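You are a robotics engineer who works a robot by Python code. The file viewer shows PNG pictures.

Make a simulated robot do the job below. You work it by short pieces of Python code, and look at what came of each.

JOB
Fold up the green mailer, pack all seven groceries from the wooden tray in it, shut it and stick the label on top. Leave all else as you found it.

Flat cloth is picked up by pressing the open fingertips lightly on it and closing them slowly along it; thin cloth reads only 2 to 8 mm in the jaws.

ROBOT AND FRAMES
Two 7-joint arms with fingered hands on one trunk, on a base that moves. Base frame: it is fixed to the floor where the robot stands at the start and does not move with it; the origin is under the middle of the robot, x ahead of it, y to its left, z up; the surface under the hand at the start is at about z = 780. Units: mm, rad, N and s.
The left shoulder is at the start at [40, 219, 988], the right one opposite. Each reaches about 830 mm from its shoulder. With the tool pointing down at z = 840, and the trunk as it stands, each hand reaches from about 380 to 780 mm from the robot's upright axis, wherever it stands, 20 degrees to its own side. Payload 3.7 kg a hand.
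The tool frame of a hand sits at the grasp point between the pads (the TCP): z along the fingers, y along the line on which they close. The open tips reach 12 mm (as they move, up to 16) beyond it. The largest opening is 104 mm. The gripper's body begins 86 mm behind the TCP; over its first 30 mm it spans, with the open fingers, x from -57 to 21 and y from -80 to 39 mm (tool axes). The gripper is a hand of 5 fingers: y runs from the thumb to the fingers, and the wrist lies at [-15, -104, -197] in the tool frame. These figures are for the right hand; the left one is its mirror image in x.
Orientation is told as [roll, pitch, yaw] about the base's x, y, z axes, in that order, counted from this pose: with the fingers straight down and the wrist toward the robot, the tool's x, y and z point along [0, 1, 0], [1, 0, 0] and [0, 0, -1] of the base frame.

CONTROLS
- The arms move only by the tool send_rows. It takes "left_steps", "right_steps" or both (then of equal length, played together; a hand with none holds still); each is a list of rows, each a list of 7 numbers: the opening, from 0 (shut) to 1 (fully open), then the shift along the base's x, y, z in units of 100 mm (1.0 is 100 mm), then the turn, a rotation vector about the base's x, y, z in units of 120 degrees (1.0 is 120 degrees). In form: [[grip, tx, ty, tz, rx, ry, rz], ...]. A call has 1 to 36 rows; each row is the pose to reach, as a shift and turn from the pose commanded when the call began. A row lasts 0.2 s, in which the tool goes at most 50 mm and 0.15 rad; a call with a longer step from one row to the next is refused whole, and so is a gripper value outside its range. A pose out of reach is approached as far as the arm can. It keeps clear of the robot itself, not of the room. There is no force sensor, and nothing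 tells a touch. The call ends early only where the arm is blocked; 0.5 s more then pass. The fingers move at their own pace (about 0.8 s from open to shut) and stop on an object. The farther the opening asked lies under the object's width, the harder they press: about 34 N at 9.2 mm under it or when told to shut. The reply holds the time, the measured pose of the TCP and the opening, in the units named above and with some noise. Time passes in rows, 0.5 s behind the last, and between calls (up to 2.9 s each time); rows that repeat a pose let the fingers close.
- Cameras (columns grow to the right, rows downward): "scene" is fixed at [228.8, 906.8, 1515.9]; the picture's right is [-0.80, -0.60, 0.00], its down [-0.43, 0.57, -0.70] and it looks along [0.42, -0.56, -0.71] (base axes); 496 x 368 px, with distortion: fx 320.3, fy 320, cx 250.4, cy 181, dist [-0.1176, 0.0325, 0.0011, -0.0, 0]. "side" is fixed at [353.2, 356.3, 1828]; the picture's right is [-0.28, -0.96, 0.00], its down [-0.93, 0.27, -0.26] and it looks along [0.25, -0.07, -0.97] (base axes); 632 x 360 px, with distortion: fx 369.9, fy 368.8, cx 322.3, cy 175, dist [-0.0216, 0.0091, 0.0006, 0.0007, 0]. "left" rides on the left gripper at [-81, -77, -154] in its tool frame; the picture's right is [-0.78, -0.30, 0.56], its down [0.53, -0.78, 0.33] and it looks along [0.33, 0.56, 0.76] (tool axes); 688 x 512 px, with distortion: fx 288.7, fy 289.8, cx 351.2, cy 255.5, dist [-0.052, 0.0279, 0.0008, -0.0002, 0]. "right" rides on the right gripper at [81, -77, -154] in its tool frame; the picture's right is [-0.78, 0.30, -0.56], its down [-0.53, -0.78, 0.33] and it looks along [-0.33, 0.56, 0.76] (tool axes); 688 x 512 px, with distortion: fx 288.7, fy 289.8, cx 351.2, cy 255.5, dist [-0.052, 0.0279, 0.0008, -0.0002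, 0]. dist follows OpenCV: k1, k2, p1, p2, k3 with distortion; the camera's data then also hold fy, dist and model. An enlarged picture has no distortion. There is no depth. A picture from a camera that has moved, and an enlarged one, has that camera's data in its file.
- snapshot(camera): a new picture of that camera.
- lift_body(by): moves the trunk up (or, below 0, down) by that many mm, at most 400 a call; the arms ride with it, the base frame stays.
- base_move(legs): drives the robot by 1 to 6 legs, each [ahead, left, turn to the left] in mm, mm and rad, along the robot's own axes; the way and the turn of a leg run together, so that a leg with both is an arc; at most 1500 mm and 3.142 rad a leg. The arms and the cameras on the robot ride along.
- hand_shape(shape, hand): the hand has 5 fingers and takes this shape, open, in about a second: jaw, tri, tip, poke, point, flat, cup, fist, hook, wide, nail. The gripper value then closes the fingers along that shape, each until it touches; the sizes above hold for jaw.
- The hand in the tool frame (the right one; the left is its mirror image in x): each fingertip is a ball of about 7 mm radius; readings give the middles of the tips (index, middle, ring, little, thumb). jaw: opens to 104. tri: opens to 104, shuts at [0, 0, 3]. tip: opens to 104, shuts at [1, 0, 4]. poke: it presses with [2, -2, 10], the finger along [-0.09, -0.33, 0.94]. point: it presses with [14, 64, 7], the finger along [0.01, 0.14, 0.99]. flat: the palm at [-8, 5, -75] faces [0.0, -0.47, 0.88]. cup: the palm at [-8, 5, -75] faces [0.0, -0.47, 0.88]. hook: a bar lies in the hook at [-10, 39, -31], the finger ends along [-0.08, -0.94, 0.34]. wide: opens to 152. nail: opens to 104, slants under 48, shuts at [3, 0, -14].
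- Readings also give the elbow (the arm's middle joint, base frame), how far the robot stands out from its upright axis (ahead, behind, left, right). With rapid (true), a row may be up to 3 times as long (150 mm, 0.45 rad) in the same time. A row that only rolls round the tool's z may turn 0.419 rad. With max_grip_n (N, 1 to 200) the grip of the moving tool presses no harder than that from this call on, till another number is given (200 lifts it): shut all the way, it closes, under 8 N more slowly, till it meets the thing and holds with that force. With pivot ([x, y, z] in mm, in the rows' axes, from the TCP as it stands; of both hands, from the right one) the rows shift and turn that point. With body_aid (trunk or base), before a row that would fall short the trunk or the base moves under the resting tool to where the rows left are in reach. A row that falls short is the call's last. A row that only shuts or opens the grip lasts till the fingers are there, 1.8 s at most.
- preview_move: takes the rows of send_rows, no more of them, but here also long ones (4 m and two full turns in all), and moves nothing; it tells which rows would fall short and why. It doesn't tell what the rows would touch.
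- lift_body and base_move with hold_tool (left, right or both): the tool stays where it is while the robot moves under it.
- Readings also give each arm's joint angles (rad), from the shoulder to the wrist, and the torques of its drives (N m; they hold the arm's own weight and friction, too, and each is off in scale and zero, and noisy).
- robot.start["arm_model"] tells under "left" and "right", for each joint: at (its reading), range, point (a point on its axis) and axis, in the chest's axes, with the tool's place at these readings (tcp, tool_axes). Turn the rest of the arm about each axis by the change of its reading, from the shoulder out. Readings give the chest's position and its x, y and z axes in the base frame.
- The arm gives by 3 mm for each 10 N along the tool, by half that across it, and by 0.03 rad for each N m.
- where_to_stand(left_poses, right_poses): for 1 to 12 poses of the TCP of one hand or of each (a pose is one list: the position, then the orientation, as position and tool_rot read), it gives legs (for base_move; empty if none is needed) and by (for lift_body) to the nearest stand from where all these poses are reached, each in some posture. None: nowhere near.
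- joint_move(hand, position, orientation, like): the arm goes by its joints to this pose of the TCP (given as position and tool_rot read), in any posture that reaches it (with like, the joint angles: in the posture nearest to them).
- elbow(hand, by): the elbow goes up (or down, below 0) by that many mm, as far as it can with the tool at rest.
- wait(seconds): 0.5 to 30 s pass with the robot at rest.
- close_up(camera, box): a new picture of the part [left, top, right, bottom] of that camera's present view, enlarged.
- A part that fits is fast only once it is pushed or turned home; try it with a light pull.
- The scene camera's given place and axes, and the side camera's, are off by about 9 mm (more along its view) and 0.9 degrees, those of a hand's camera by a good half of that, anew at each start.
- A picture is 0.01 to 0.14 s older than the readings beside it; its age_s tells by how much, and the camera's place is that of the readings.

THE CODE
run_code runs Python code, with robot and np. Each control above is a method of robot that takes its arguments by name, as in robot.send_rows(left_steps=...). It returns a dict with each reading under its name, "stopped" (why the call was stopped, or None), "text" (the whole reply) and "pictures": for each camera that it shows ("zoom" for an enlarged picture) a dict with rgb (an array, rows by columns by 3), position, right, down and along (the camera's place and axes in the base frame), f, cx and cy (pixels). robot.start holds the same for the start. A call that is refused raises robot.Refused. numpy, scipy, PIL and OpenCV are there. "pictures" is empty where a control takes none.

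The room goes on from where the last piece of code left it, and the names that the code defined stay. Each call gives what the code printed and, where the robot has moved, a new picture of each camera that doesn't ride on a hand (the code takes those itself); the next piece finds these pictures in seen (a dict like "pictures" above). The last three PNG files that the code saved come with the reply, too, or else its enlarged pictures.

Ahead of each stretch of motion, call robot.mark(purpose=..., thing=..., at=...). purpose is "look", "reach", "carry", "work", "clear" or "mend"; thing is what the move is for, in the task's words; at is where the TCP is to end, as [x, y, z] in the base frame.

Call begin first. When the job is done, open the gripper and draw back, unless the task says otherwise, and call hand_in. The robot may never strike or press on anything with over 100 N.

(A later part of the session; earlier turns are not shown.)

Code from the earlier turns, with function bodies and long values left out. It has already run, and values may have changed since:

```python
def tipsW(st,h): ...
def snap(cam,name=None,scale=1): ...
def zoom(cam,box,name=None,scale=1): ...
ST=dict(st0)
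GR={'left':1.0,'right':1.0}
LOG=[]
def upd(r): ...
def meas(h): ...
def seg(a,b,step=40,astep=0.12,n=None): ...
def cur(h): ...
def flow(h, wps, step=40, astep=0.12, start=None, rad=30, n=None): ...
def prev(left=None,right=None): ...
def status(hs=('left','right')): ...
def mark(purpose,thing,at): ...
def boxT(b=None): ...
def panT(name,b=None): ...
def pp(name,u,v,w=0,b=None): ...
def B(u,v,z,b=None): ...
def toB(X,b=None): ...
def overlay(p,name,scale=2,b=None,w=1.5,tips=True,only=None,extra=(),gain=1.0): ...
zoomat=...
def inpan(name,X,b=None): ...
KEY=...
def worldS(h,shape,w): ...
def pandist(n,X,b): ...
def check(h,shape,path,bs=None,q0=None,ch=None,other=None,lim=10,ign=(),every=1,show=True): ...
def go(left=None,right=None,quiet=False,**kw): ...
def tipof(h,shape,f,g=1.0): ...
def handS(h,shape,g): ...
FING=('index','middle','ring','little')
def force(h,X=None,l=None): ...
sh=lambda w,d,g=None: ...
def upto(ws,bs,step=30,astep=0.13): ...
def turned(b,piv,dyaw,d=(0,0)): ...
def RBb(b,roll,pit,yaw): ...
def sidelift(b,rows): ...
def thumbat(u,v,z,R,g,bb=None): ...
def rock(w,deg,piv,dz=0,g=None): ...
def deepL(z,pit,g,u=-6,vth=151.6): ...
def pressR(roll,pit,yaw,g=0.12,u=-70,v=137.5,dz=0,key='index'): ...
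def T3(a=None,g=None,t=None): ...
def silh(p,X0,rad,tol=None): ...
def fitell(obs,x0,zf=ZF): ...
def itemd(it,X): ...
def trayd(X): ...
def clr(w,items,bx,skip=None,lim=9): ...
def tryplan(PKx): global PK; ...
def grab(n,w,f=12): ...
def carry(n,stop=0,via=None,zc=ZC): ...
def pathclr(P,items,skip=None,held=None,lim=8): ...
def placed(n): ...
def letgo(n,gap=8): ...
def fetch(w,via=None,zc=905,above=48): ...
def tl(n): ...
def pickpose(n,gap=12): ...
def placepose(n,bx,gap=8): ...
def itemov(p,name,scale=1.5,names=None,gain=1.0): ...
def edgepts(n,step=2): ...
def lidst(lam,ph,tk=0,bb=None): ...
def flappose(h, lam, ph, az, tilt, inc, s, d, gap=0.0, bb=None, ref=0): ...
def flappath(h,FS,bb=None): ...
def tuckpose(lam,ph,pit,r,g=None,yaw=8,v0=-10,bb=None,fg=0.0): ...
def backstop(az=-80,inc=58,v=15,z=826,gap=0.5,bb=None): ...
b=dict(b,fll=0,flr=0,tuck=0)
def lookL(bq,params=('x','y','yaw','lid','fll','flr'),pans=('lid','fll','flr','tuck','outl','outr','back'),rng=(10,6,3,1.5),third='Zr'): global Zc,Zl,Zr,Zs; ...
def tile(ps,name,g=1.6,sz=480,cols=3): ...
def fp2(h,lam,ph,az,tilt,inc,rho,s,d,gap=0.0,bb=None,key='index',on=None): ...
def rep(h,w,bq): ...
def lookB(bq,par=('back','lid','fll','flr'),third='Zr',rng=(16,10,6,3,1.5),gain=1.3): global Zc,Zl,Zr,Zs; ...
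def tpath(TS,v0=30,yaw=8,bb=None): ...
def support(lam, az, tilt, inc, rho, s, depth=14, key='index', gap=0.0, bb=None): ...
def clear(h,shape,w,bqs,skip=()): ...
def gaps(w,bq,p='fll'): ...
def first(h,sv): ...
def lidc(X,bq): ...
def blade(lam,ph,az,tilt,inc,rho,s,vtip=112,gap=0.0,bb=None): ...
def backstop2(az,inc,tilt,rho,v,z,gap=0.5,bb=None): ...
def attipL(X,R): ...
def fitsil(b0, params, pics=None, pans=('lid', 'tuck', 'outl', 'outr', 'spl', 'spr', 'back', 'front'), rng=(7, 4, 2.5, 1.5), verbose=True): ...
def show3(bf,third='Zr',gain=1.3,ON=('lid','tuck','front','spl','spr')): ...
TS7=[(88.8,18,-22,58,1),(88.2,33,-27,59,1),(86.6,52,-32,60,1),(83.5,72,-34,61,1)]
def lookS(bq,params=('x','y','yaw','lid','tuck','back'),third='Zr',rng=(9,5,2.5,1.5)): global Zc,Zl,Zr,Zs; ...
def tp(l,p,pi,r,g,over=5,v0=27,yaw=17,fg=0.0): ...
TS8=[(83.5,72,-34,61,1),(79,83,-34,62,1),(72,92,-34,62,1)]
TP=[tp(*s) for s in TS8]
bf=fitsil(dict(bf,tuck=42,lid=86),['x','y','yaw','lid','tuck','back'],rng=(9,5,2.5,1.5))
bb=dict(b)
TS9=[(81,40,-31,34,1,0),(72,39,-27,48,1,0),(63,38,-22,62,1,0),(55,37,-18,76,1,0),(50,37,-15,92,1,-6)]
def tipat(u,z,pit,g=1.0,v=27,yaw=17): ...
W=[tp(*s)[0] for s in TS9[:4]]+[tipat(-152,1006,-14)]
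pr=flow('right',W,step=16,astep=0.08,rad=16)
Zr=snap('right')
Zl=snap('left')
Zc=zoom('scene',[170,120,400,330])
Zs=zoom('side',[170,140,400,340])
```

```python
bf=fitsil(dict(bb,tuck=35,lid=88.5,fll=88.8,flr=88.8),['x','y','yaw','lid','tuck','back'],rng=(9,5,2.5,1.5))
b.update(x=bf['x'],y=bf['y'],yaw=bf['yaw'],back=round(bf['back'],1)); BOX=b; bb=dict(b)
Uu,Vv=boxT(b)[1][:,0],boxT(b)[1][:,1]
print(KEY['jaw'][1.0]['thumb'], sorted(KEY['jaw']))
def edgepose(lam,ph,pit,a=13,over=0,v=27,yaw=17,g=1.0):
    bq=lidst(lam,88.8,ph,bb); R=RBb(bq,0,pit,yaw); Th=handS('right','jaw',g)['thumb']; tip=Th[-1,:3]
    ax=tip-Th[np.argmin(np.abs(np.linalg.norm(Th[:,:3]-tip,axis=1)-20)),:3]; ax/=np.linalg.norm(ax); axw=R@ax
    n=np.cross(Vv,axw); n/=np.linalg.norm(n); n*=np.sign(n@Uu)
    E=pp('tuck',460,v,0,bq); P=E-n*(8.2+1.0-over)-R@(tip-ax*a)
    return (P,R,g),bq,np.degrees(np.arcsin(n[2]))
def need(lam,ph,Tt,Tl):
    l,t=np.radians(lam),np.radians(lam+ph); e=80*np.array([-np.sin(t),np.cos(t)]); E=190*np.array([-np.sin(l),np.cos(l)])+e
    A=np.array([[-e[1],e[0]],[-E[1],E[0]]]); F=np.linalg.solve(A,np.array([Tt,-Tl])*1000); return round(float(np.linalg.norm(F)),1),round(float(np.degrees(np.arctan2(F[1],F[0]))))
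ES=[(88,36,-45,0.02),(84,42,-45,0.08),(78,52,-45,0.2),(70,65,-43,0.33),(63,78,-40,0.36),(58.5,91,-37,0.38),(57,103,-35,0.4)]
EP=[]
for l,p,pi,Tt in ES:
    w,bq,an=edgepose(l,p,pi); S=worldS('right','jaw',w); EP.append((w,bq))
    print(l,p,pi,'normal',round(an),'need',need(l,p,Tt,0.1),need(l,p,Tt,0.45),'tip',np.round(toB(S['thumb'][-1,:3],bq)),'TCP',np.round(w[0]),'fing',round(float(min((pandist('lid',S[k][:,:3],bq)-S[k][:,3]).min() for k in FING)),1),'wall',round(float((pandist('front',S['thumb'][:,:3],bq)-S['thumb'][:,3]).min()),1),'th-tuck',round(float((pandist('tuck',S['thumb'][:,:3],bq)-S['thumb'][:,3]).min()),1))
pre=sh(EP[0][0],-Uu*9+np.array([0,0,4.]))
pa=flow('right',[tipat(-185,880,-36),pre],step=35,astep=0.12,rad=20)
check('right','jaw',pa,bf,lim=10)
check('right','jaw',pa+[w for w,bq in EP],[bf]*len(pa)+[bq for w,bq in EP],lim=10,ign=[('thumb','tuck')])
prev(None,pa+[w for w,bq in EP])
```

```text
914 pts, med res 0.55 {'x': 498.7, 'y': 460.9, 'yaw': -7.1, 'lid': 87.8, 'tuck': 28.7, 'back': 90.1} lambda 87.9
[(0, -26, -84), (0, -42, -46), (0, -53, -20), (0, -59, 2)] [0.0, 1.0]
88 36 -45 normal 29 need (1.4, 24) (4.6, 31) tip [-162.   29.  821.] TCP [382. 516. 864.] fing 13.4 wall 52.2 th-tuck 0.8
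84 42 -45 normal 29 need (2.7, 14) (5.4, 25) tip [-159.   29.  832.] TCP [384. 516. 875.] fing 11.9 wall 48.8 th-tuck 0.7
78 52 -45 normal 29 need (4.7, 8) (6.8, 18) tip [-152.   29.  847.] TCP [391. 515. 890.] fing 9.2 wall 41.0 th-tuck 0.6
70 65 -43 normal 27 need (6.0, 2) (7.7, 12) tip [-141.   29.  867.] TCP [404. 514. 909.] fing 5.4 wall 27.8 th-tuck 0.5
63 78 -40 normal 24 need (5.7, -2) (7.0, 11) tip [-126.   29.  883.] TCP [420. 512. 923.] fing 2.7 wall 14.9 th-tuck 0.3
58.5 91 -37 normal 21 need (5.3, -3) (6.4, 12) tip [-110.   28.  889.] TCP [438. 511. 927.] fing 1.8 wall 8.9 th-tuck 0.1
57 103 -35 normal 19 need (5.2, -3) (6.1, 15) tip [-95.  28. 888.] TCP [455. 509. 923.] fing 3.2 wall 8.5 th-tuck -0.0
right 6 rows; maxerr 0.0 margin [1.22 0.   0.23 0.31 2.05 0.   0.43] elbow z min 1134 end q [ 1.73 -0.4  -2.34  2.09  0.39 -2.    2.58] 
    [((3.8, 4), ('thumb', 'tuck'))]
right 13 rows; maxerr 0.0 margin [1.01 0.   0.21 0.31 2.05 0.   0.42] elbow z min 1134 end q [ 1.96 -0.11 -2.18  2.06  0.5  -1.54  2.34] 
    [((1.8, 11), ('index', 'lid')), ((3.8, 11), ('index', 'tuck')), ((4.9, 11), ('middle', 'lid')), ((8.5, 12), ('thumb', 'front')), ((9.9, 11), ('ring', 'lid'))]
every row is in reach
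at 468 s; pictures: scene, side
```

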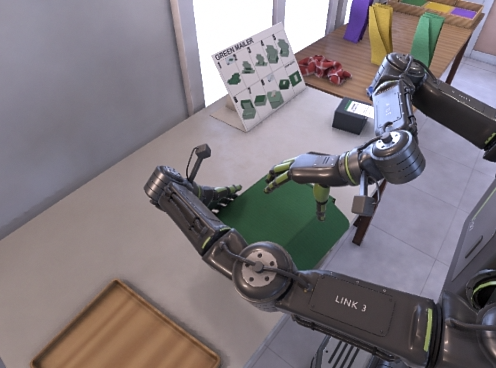

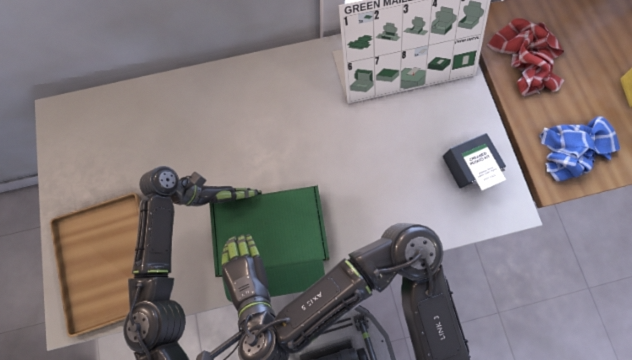

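```python
ES=[(87.9,29,-42,0),(84,38,-43,3),(78,50,-44,5),(70,64,-44,7),(63,77,-42,8)]
EP=[edgepose(l,p,pi,over=o,yaw=24,a=14)[:2] for l,p,pi,o in ES]
for w,bq in EP:
    S=worldS('right','jaw',w); print(np.round(toB(S['thumb'][-1,:3],bq)),np.round(w[0]),'fing',round(float(min((pandist('lid',S[k][:,:3],bq)-S[k][:,3]).min() for k in FING)),1))
pre=sh(EP[0][0],-Uu*11+np.array([0,0,3.]))
pa=flow('right',[tipat(-190,885,-35,yaw=22),pre],step=35,astep=0.12,rad=16)
pb=flow('right',[w for w,bq in EP],step=10,astep=0.08,rad=8,start=pre)
check('right','jaw',pa,bf,lim=10); check('right','jaw',pa+pb,bf,lim=-50)
print(len(pa),len(pb))
if prev(None,pa+pb):
    mark('work','front tuck of the lid, by its edge',EP[-1][0][0])
    go(None,pa+pb)
    bf=lookS(dict(EP[-1][1],x=bb['x']+3),rng=(20,14,9,5,2.5,1.5))
```

```text
[-167.   30.  829.] [377. 523. 870.] fing 16.6
[-160.   30.  837.] [384. 522. 879.] fing 13.9
[-150.   30.  851.] [393. 521. 893.] fing 11.3
[-135.   30.  871.] [407. 519. 913.] fing 9.9
[-120.   30.  886.] [424. 517. 927.] fing 8.4
right 6 rows; maxerr 0.0 margin [1.22 0.25 0.37 0.27 2.04 0.06 0.81] elbow z min 1092 end q [ 1.54 -0.15 -2.19  2.17  0.05 -1.95  2.2 ] 
    [((8.4, 4), ('thumb', 'tuck'))]
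right 16 rows; maxerr 0.0 margin [1.22 0.25 0.37 0.27 2.04 0.06 0.8 ] elbow z min 1092 end q [ 1.71  0.   -2.08  2.16  0.14 -1.74  2.13] 
    []
6 10
every row is in reach
right meas [423.5 517.4 926.7] meas-cmd [-1.   0.  -0.7] rot err [0.001 0.002 0.005] w 96.7 q [ 1.35  0.15 -1.81  2.18 -0.12 -1.74  1.7 ] elbow [345.8, 174.6, 1037.9]
690 pts, med res 0.4 {'x': 504.3, 'y': 460.3, 'yaw': -6.8, 'lid': 61.6, 'tuck': 77.1, 'back': 90.2} lambda 61.9
thumb [93.  29.5 11. ] [-124.    29.5  886.7] [ 4.5 -0.6 -0.2] fingers over lid [ 2.9  5.6 11.3 18.3]
left [[102.0, 14.8, 855.0], [105.9, 26.2, 833.6], [104.9, 49.8, 825.5], [103.7, 82.3, 830.3], [91.1, 23.8, 907.8]]
at 472 s; pictures: scene, side, a.png, b.png, c.png
```

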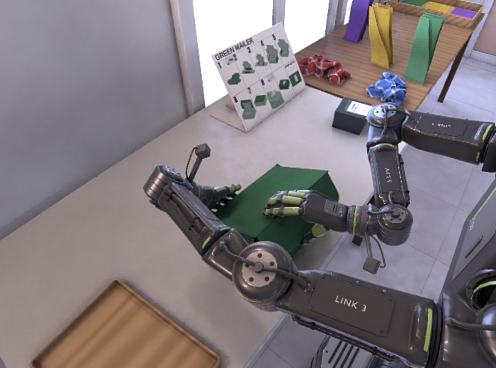

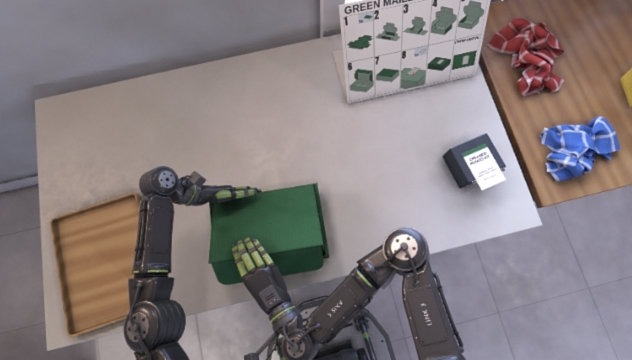

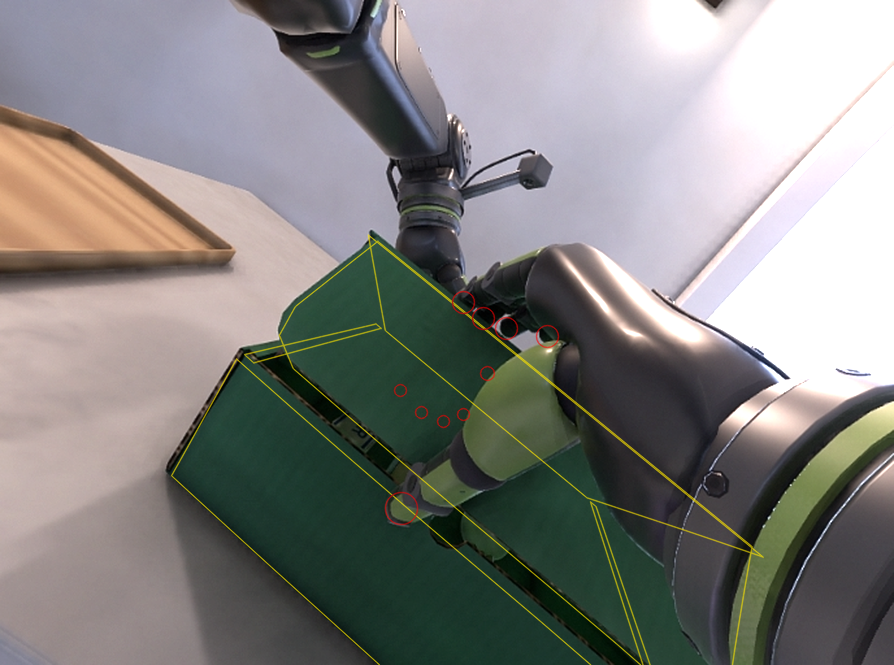

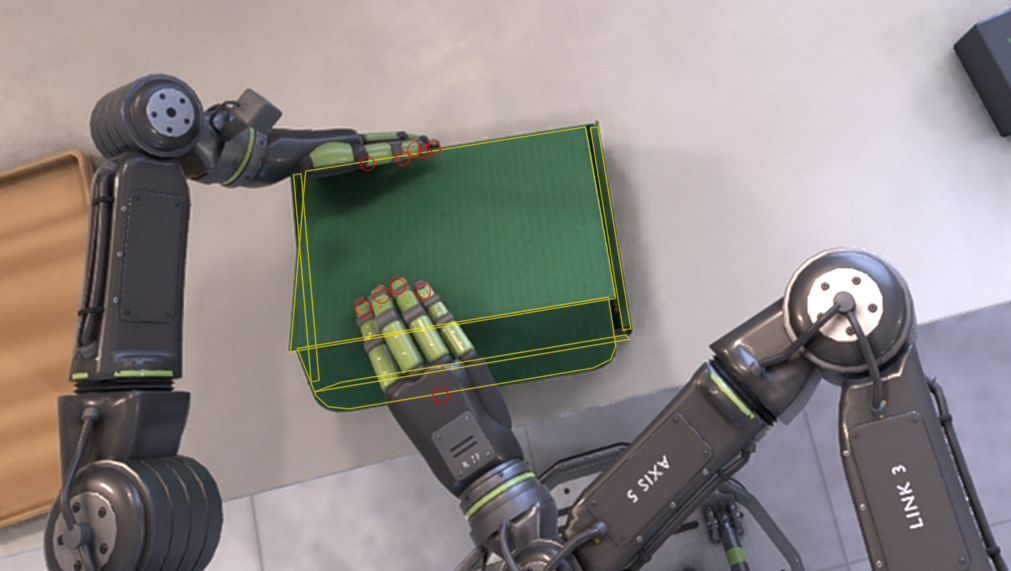

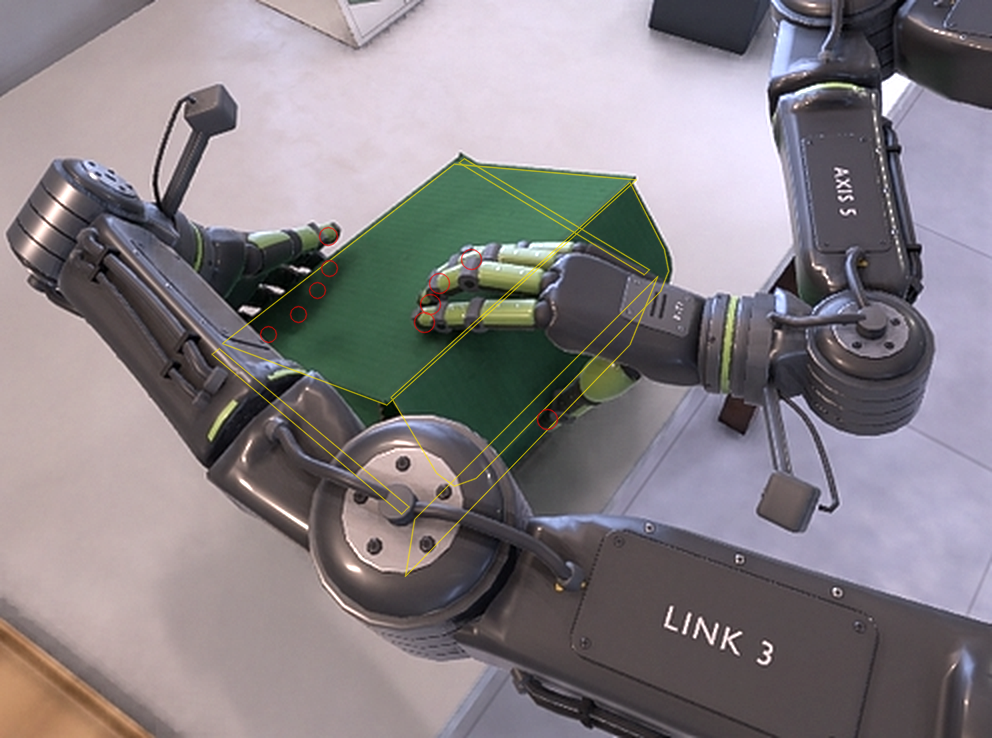

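```python
b2=fitsil(dict(bf,front=90),['front','x','y','yaw','lid','tuck','back'],rng=(5,2.5,1.5))
z1=zoomat('right',B(-97,100,874,bf),60); z2=zoomat('right',B(-97,-30,874,bf),70); z3=zoomat('side',B(-97,-130,874,bf),50)
for z,n in((z1,'a.png'),(z2,'b.png'),(z3,'c.png')): overlay(z,n,1.3,b=b2,only=['front','tuck','spl','spr'],gain=1.8)
```

```text
680 pts, med res 0.4 {'front': 90.0, 'x': 504.4, 'y': 460.3, 'yaw': -6.8, 'lid': 61.6, 'tuck': 77.0, 'back': 90.3} lambda 61.9
at 472 s; pictures: a.png, b.png, c.png
```

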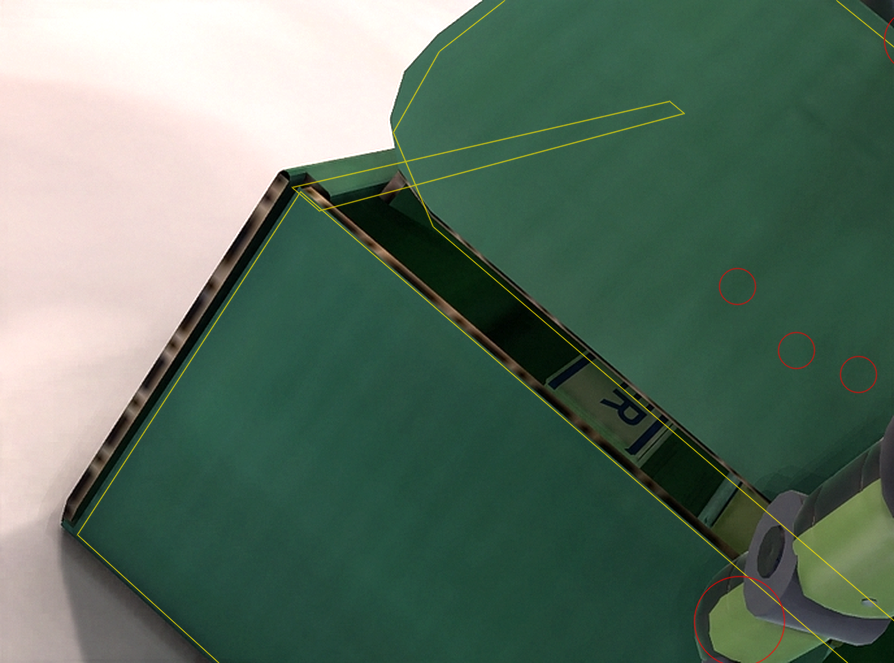

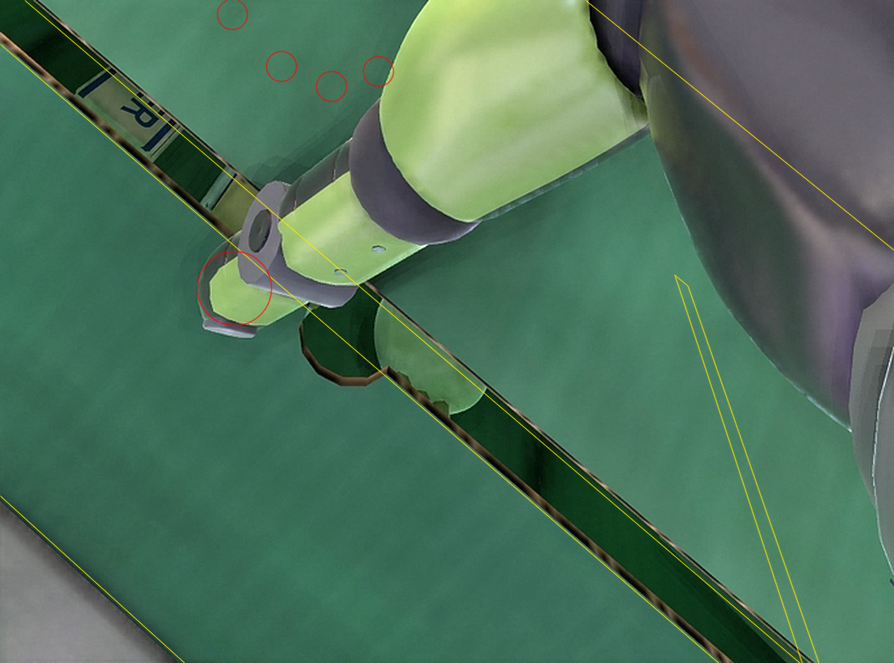

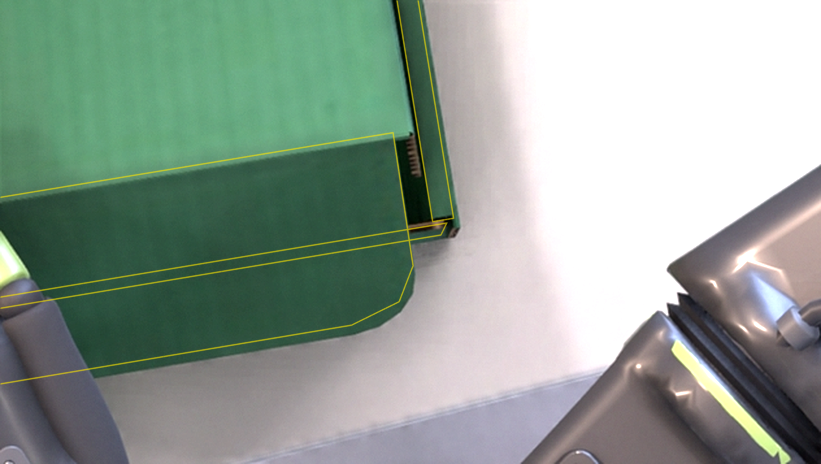

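```python
b.update(x=b2['x'],y=b2['y'],yaw=b2['yaw'],back=90.2,front=90.0); BOX=b; bb=dict(b)
Uu,Vv=boxT(b)[1][:,0],boxT(b)[1][:,1]
def clampose(lam,pit,u=-95,z=889,fg=-1.0,v=29.5,yaw=24):
    bq=lidst(lam,88.8,104,bb)
    for g in np.arange(1,0.2,-0.01):
        w=tipat(u,z,pit,g,v,yaw); S=worldS('right','jaw',w)
        if min((pandist('lid',S[k][:,:3],bq)-S[k][:,3]).min() for k in FING)<=fg: break
    Th=S['thumb']
    for ph in np.arange(125,60,-0.25):
        bq=lidst(lam,88.8,ph,bb); d=pandist('tuck',Th[:,:3],bq)-Th[:,3]
        if d.min()<=0: break
    print(lam,'g',round(g,2),'phi',ph,'edge',np.round(toB(pp('tuck',460,v,0,bq),bq),1),'contact up the thumb',round(float(np.linalg.norm(Th[d.argmin(),:3]-Th[-1,:3]))),'finger s',np.round(lidc(S['index'][-1,:3],bq)[0]),'TCP',np.round(w[0]))
    return w,bq
e1=edgepose(59.5,90,-40,over=2,yaw=24,a=13,v=27)[0]; e2=tipat(-96,890,-38,1.0,29.5,24)
for w in(cur('right'),e1,e2):
    S=worldS('right','jaw',w); print(np.round(toB(S['thumb'][-1,:3],bb),1),np.round(w[0]))
CP=[clampose(l,p) for l,p in[(60,-37),(63,-35),(66,-33),(69,-32),(73,-31)]]
W=[e1,e2,CP[0][0],CP[1][0]]
check('right','jaw',W+[w for w,bq in CP[2:]],[lidst(59.5,88.8,90,bb),lidst(58,88.8,103,bb)]+[bq for w,bq in CP],lim=8)
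```

```text
[-125.    30.1  886.5] [424. 517. 927.]
[-109.6   29.2  887.4] [441. 515. 927.]
[-96.   29.5 890. ] [456. 514. 928.]
60 g 0.87 phi 106.5 edge [-86.8  29.5 891.7] contact up the thumb 0 finger s [140.  69.  -7.] TCP [452. 513. 922.]
63 g 0.81 phi 106.75 edge [-87.2  29.5 882. ] contact up the thumb 0 finger s [139.  68.  -7.] TCP [451. 512. 919.]
66 g 0.74 phi 106.0 edge [-88.3  29.5 872.6] contact up the thumb 0 finger s [139.  66.  -7.] TCP [449. 512. 916.]
69 g 0.66 phi 105.75 edge [-88.3  29.5 862.9] contact up the thumb 0 finger s [141.  64.  -7.] TCP [446. 511. 913.]
73 g 0.54 phi 106.0 edge [-86.7  29.5 850.1] contact up the thumb 0 finger s [147.  60.  -7.] TCP [441. 509. 909.]
right 7 rows; maxerr 0.0 margin [1.58 0.58 0.78 0.38 2.74 0.35 1.31] elbow z min 1045 end q [ 1.37  0.2  -1.72  2.11  0.12 -1.6   1.65] 
    [((-1.7, 0), ('thumb', 'tuck')), ((-1.5, 5), ('index', 'lid')), ((0.6, 6), ('middle', 'lid')), ((3.8, 0), ('index', 'tuck')), ((6.0, 6), ('ring', 'lid')), ((7.4, 2), ('thumb', 'front'))]
at 472 s; pictures: none, as the robot has not moved
```

```python
pr=flow('right',[e1,e2],step=9,astep=0.08,rad=6)+seg(e2,CP[0][0],n=2)+seg(CP[0][0],CP[1][0],n=2)
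print(len(pr),[round(float(w[2]),2) for w in pr])
mark('work','front tuck into the box',CP[1][0][0])
go(None,pr)
bf=lookS(dict(CP[1][1],tuck=104),rng=(14,9,5,2.5,1.5))
print('edge',np.round(toB(pp('tuck',460,30,0,bf),bf),1))
z1=zoomat('right',B(-97,100,874,bf),70); overlay(z1,'b.png',1.3,b=bf,only=['front','tuck','spl','spr'],gain=1.8)
```

```text
9 [1.0, 1.0, 1.0, 1.0, 1.0, 0.93, 0.87, 0.84, 0.81]
right meas [450.5 512.1 920.4] meas-cmd [-0.4 -0.3  1.3] rot err [ 0.004 -0.003 -0.   ] w 46.9 q [ 1.38  0.2  -1.74  2.11  0.04 -1.6   1.66] elbow [345.7, 159.6, 1053.7]
628 pts, med res 0.52 {'x': 493.9, 'y': 456.7, 'yaw': -4.3, 'lid': 66.4, 'tuck': 121.5, 'back': 90.2} lambda 66.6
thumb [42.9 49.2 13.2] [-59.   49.2 909.2] [ 0.2 -1.4 -2.1] fingers over lid [ 0.4  4.7 18.5 28.7]
left [[106.7, 16.3, 856.5], [116.4, 25.4, 833.4], [116.4, 49.1, 825.4], [116.0, 81.3, 830.3], [101.4, 23.8, 907.7]]
edge [-66.8  30.  870.6]
at 475 s; pictures: scene, side, a.png, c.png, b.png
```

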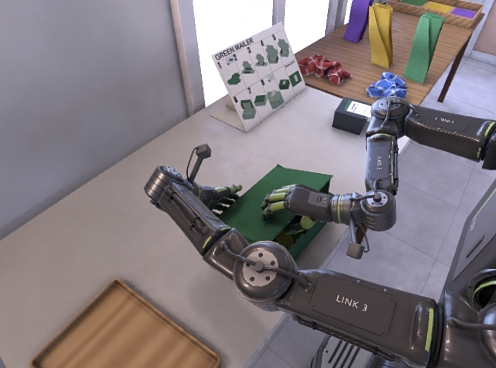

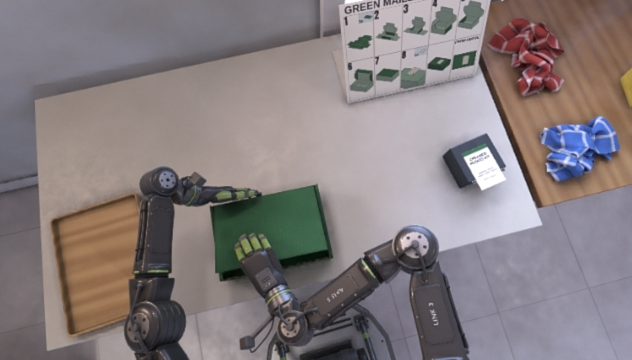

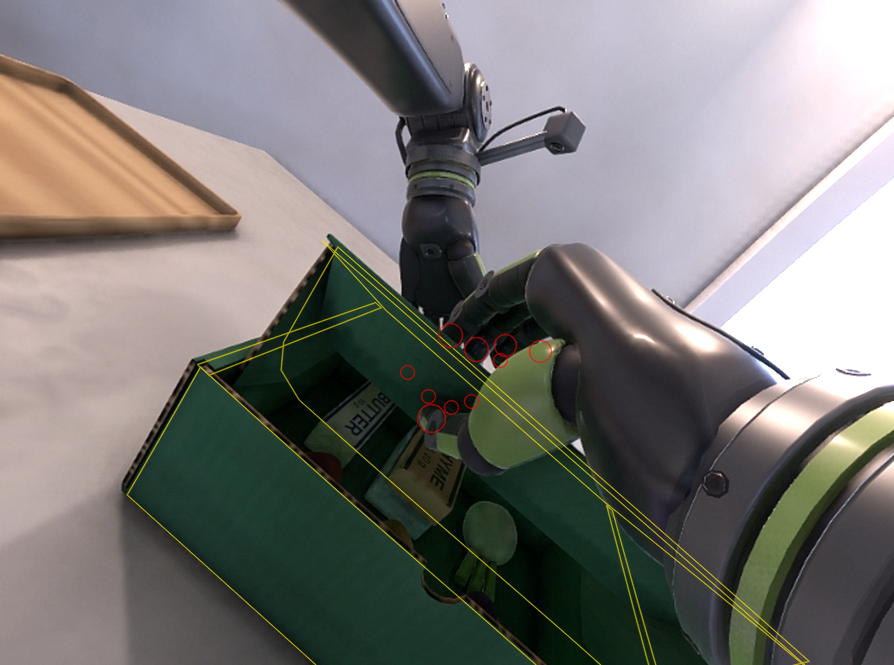

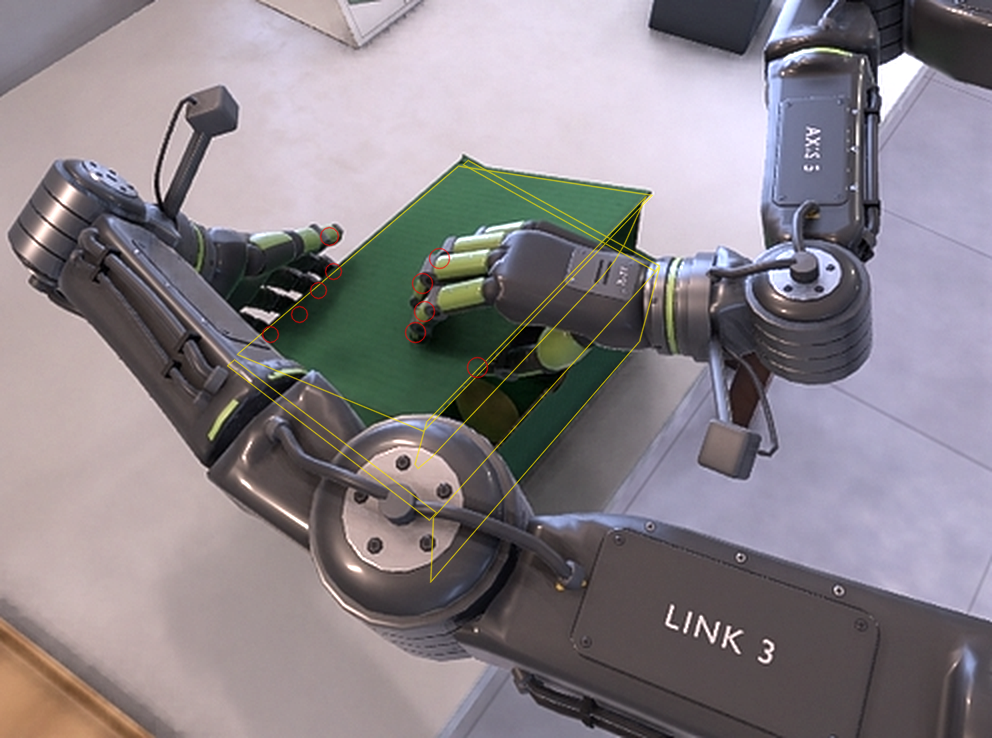

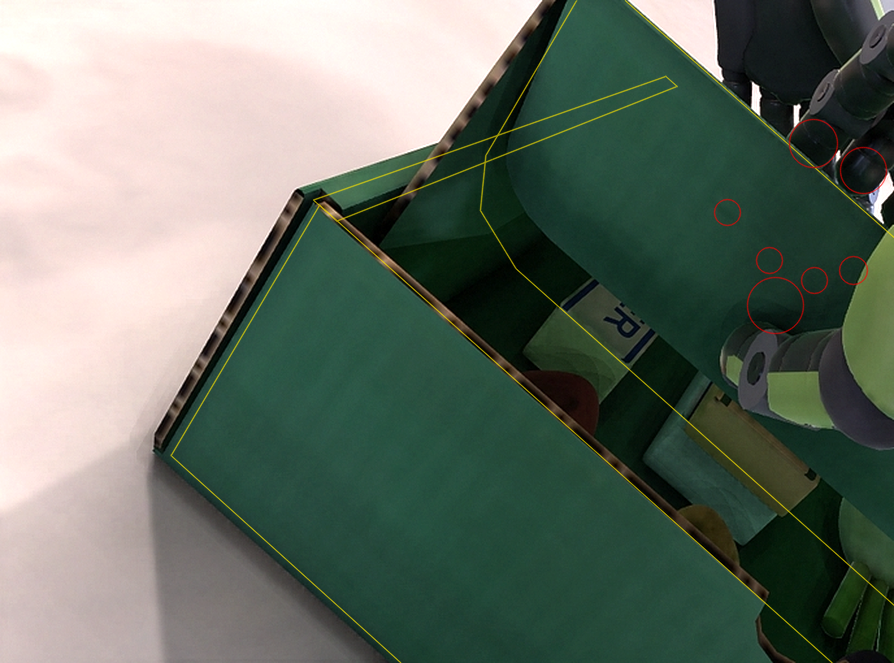

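```python
r=robot.snapshot(camera='right')
print(r['text'][:1800])
Zr=snap('right'); z1=zoomat('right',B(-70,60,900,bf),90)
overlay(Zr,'a.png',1.3,b=bf,only=['front','tuck','lid'],gain=1.8); overlay(z1,'b.png',1.3,b=bf,only=['front','tuck'],gain=2.2)
print(LOG[-1] if isinstance(LOG[-1],str) else type(LOG[-1]))
```

```text
taken
<class 'dict'>
at 475 s; pictures: a.png, b.png
```

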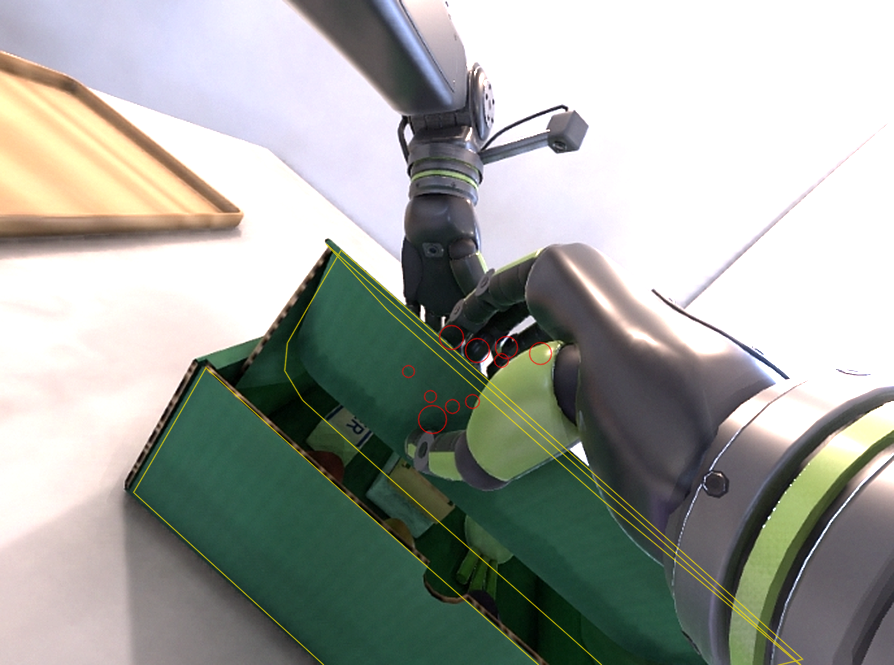

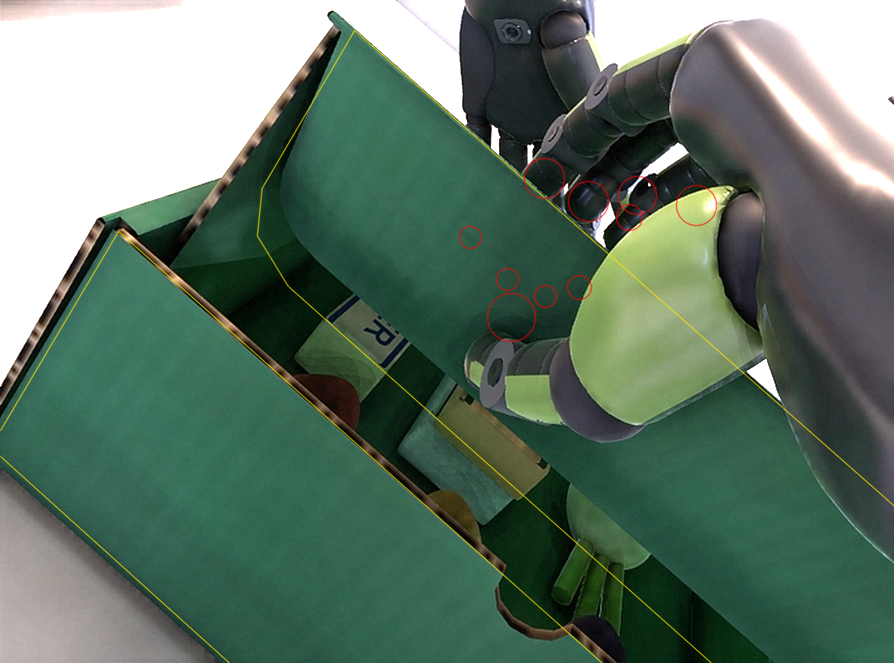

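```python
upd(robot.wait(seconds=0.5)); status()
T=tipsW(ST,'right'); R=meas('right')[1]; print(np.round((np.array(T)-meas('right')[0])@R,1).tolist())
Zr=snap('right'); Zl=snap('left'); Zc=zoom('scene',[170,120,400,330]); Zs=zoom('side',[170,140,400,340])
bf=fitsil(dict(bf,tuck=132),['x','y','yaw','lid','back'],rng=(9,5,2.5,1.5))
print(np.round([toB(t,bf) for t in T],1).tolist(), 'fingers over lid',np.round(pandist('lid',np.array(T[:4]),bf)-7,1),force('right',T[0]))
for ph in range(110,150,5): print(ph,np.round(inpan('tuck',T[4],dict(bf,tuck=ph))-[380,0,0],1),end='; ')
z1=zoomat('right',B(-70,60,900,bf),90)
overlay(Zr,'a.png',1.3,b=bf,only=['front','tuck','lid'],gain=1.8); overlay(z1,'b.png',1.3,b=bf,only=['front','tuck'],gain=2.2); overlay(Zc,'c.png',2,b=bf,only=['front','tuck','lid'],gain=1.6)
```

```text
left meas [532.3 525.2 888.9] meas-cmd [ 0.5  2.3 -0.2] rot err [0.    0.003 0.002] w 0.1 q [ 1.38  0.24 -1.24  0.49  1.92 -1.73 -0.02] elbow [348.1, 697.7, 1059.2]
right meas [449.7 513.3 918.8] meas-cmd [-1.2  0.9 -0.3] rot err [ 0.     0.004 -0.002] w 47.5 q [ 1.38  0.2  -1.74  2.1   0.05 -1.6   1.66] elbow [345.7, 159.6, 1053.7]
[[6.9, 31.8, 4.4], [-11.2, 31.7, 3.3], [-26.5, 26.4, 0.7], [-42.5, 28.4, -12.0], [1.2, -30.8, 3.2]]
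602 pts, med res 0.42 {'x': 496.5, 'y': 456.2, 'yaw': -3.9, 'lid': 66.9, 'back': 89.7} lambda 66.7
[[-26.2, 70.4, 933.3], [-20.4, 53.3, 934.2], [-20.4, 36.9, 933.2], [-19.9, 19.9, 944.8], [-72.9, 46.5, 898.6]] fingers over lid [-3.4 -0.3 -1.1  9.7] [ 1.6 -0.4  0.1]
110 [50.8 46.5  7.4]; 115 [51.3 46.5  3. ]; 120 [51.4 46.5 -1.5]; 125 [51.  46.5 -6. ]; 130 [ 50.3  46.5 -10.4]; 135 [ 49.2  46.5 -14.8]; 140 [ 47.8  46.5 -19. ]; 145 [ 45.9  46.5 -23.1];
at 476 s; pictures: scene, side, a.png, b.png, c.png
```

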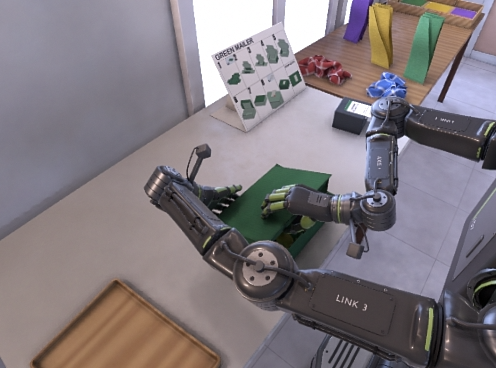

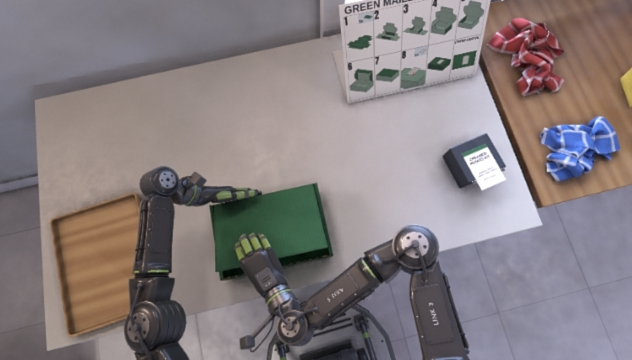

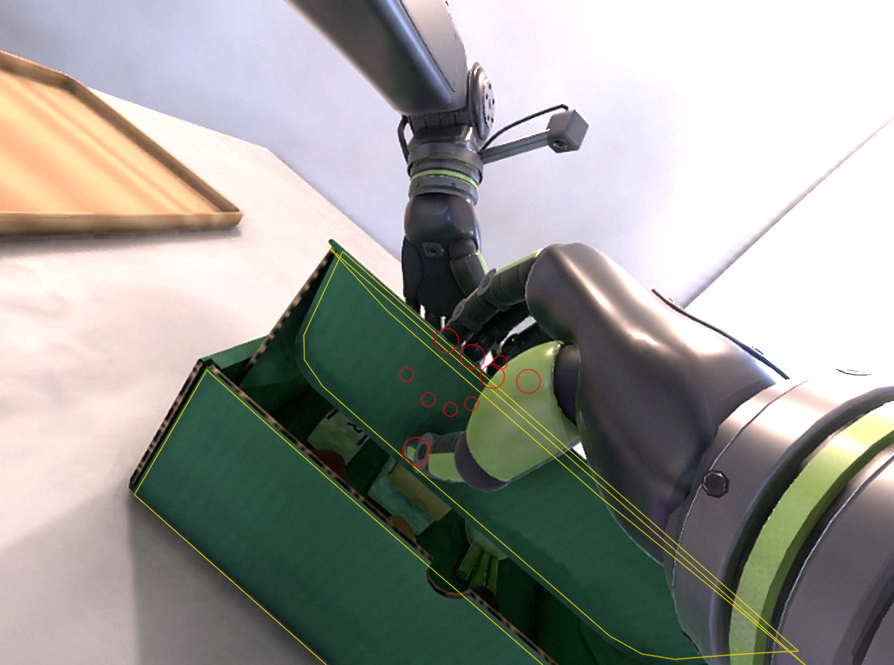

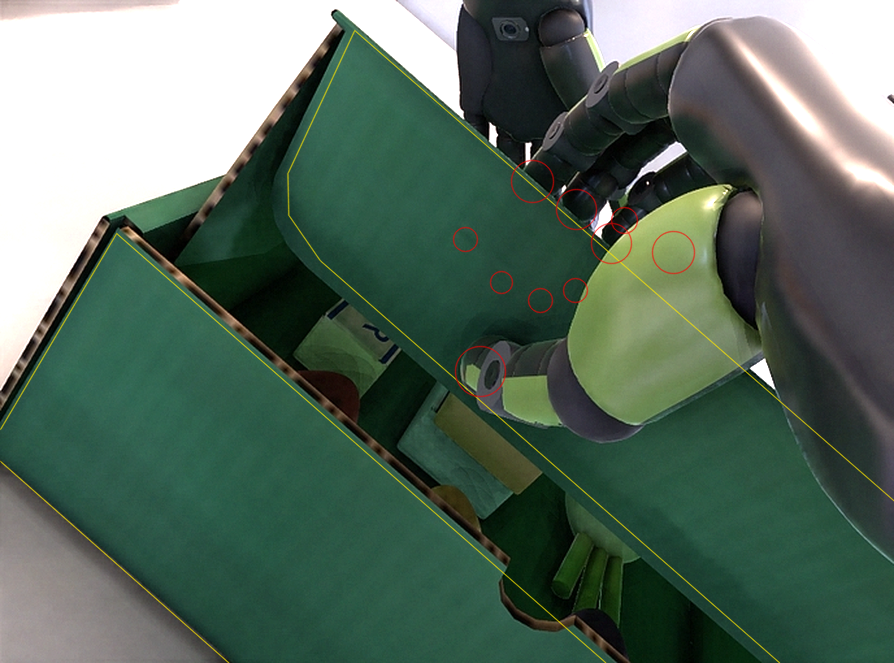

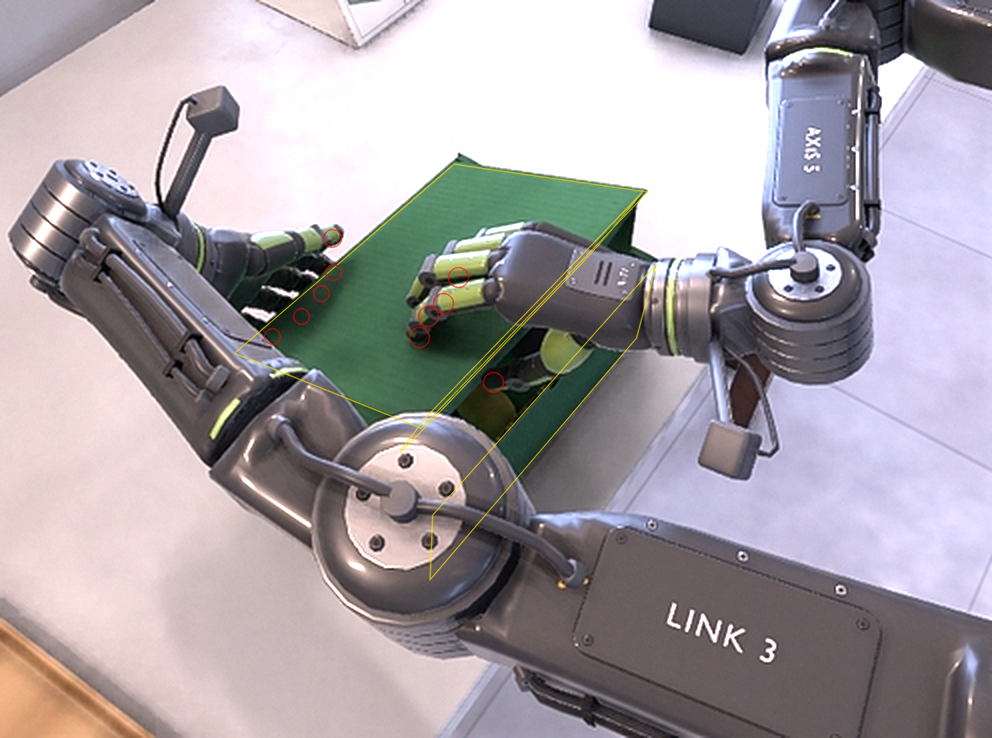

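```python
b.update(x=bf['x'],y=bf['y'],yaw=bf['yaw'],back=89.8); BOX=b; bb=dict(b)
Uu,Vv=boxT(b)[1][:,0],boxT(b)[1][:,1]
GM=0.46; print({k:np.round(handS('right','jaw',GM)[k][-1,:3],1).tolist() for k in list(FING)+['thumb']})
def lidpress(lam,pit,uth,over,v=44,yaw=21,gm=GM,gc=None):
    bq=lidst(lam,88.8,100,bb)
    for z in np.arange(930,860,-0.25):
        w=tipat(uth,z,pit,gm,v,yaw); S=worldS('right','jaw',w)
        if min((pandist('lid',S[k][:,:3],bq)-S[k][:,3]).min() for k in FING)<=0: break
    w=sh(w,[0,0,-over]); S=worldS('right','jaw',w); Th=S['thumb']
    for ph in np.arange(150,60,-0.5):
        b_=lidst(lam,88.8,ph,bb); d=pandist('tuck',Th[:,:3],b_)-Th[:,3]
        if d.min()<=0: break
    print(lam,pit,'thumb',np.round(toB(Th[-1,:3],bb),1),'phi',ph,'edge',np.round(toB(pp('tuck',460,v,0,b_),bb))[[0,2]],'wall',round(float((pandist('front',Th[:,:3],bq)-Th[:,3]).min()),1),'th-lid',round(float((pandist('lid',Th[:,:3],bq)-Th[:,3]).min()),1),'finger s',np.round(lidc(S['index'][-1,:3],bq)[0]),np.round(w[0]))
    return (w[0],w[1],gc if gc is not None else GR['right']),bq
print(np.round(cur('right')[0]),GR)
LP=[lidpress(*s) for s in[(66.7,-35,-73,1),(70,-33,-80,2),(74,-28,-92,2),(77,-21,-104,2),(81,-10,-108,3),(86,2,-108,3),(90.5,9,-108,4)]]
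check('right','jaw',[(w[0],w[1],GM) for w,bq in LP],[bq for w,bq in LP],lim=5)
```

```text
{'index': [6.0, 30.5, 3.5], 'middle': [-11.0, 30.9, 4.0], 'ring': [-27.5, 31.9, 0.0], 'little': [-42.5, 31.6, -15.2], 'thumb': [0.0, -31.5, 2.5]}
[451. 512. 919.] {'left': 1.0, 'right': 0.8099999999999998}
66.7 -35 thumb [-73.   44.  901.5] phi 129.0 edge [-56. 873.] wall 27.7 th-lid 9.4 finger s [139.  68.  -8.] [450. 512. 922.]
70 -33 thumb [-80.  44. 896.] phi 124.0 edge [-62. 862.] wall 19.1 th-lid 9.0 finger s [141.  68.  -7.] [444. 513. 915.]
74 -28 thumb [-92.  44. 893.] phi 110.5 edge [-79. 847.] wall 11.7 th-lid 10.7 finger s [147.  69.  -6.] [433. 514. 910.]
77 -21 thumb [-104.    44.   894.2] phi 87.0 edge [-110.  840.] wall 13.5 th-lid 14.0 finger s [154.  70.  -6.] [423. 516. 908.]
81 -10 thumb [-108.   44.  894.] phi 66.0 edge [-134.  837.] wall 14.7 th-lid 10.6 finger s [153.  72.  -5.] [421. 516. 902.]
86 2 thumb [-108.    44.   893.5] phi 60.5 edge [-137.  821.] wall 14.2 th-lid 8.6 finger s [150.  72.  -5.] [422. 517. 895.]
90.5 9 thumb [-108.    44.   888.8] phi 60.5 edge [-132.  803.] wall 10.1 th-lid 13.2 finger s [150.  71.  -5.] [422. 517. 886.]
right 7 rows; maxerr 0.0 margin [1.57 0.5  0.83 0.4  1.93 0.38 1.34] elbow z min 1048 end q [ 1.39  0.1  -1.44  1.75  0.94 -1.58  1.29] 
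    [((-9.0, 0), ('thumb', 'tuck')), ((-4.2, 6), ('middle', 'lid')), ((-3.6, 6), ('index', 'lid')), ((-0.5, 6), ('ring', 'lid'))]
at 476 s; pictures: none, as the robot has not moved
```

```python
pr=flow('right',[w for w,bq in LP[1:4]],step=7,astep=0.06,rad=6)
pr=[(w[0],w[1],GR['right']) for w in pr]
print(len(pr))
mark('work','lid, tuck inside the front wall',LP[3][0][0])
go(None,pr)
bf=lookS(dict(LP[3][1],tuck=98),params=('x','y','yaw','lid','back'),rng=(9,5,2.5,1.5))
z1=zoomat('right',B(-97,90,874,bf),80); overlay(z1,'b.png',1.3,b=bf,only=['front','tuck','spl','spr'],gain=1.8)
```

```text
6
right meas [423.3 514.7 907.1] meas-cmd [ 0.4 -0.9 -0.8] rot err [-0.001 -0.002 -0.002] w 71.9 q [ 1.39  0.17 -1.63  2.1   0.35 -1.63  1.59] elbow [347.4, 167.5, 1057.0]
698 pts, med res 0.44 {'x': 496.2, 'y': 456.3, 'yaw': -3.8, 'lid': 76.8, 'back': 89.7} lambda 76.5
Traceback (most recent call last):
  File "code337", line 6, in <module>
    bf=lookS(dict(LP[3][1],tuck=98),params=('x','y','yaw','lid','back'),rng=(9,5,2.5,1.5))
  File "code326", line 15, in lookS
    T=tipsW(ST,'right'); print('thumb',np.round(inpan('tuck',T[4],bf)-[380,0,0],1),np.round(toB(T[4],bf),1),force('right',T[4]),'fingers over lid',np.round(pandist('lid',np.array(T[:4]),bf)-7,1))
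                                                                                                            ~~~~~^^^^^^^^^^^^^^
  File "code161", line 15, in force
    l=l or ST; x=GM[h]; q=l[h+'_joint angles']; p,R,pts,axs=fk(h,q,chest_of(l)); X=p if X is None else X
                 ~~^^^
TypeError: 'float' object is not subscriptable
at 477 s; pictures: scene, side, a.png, b.png, c.png
```

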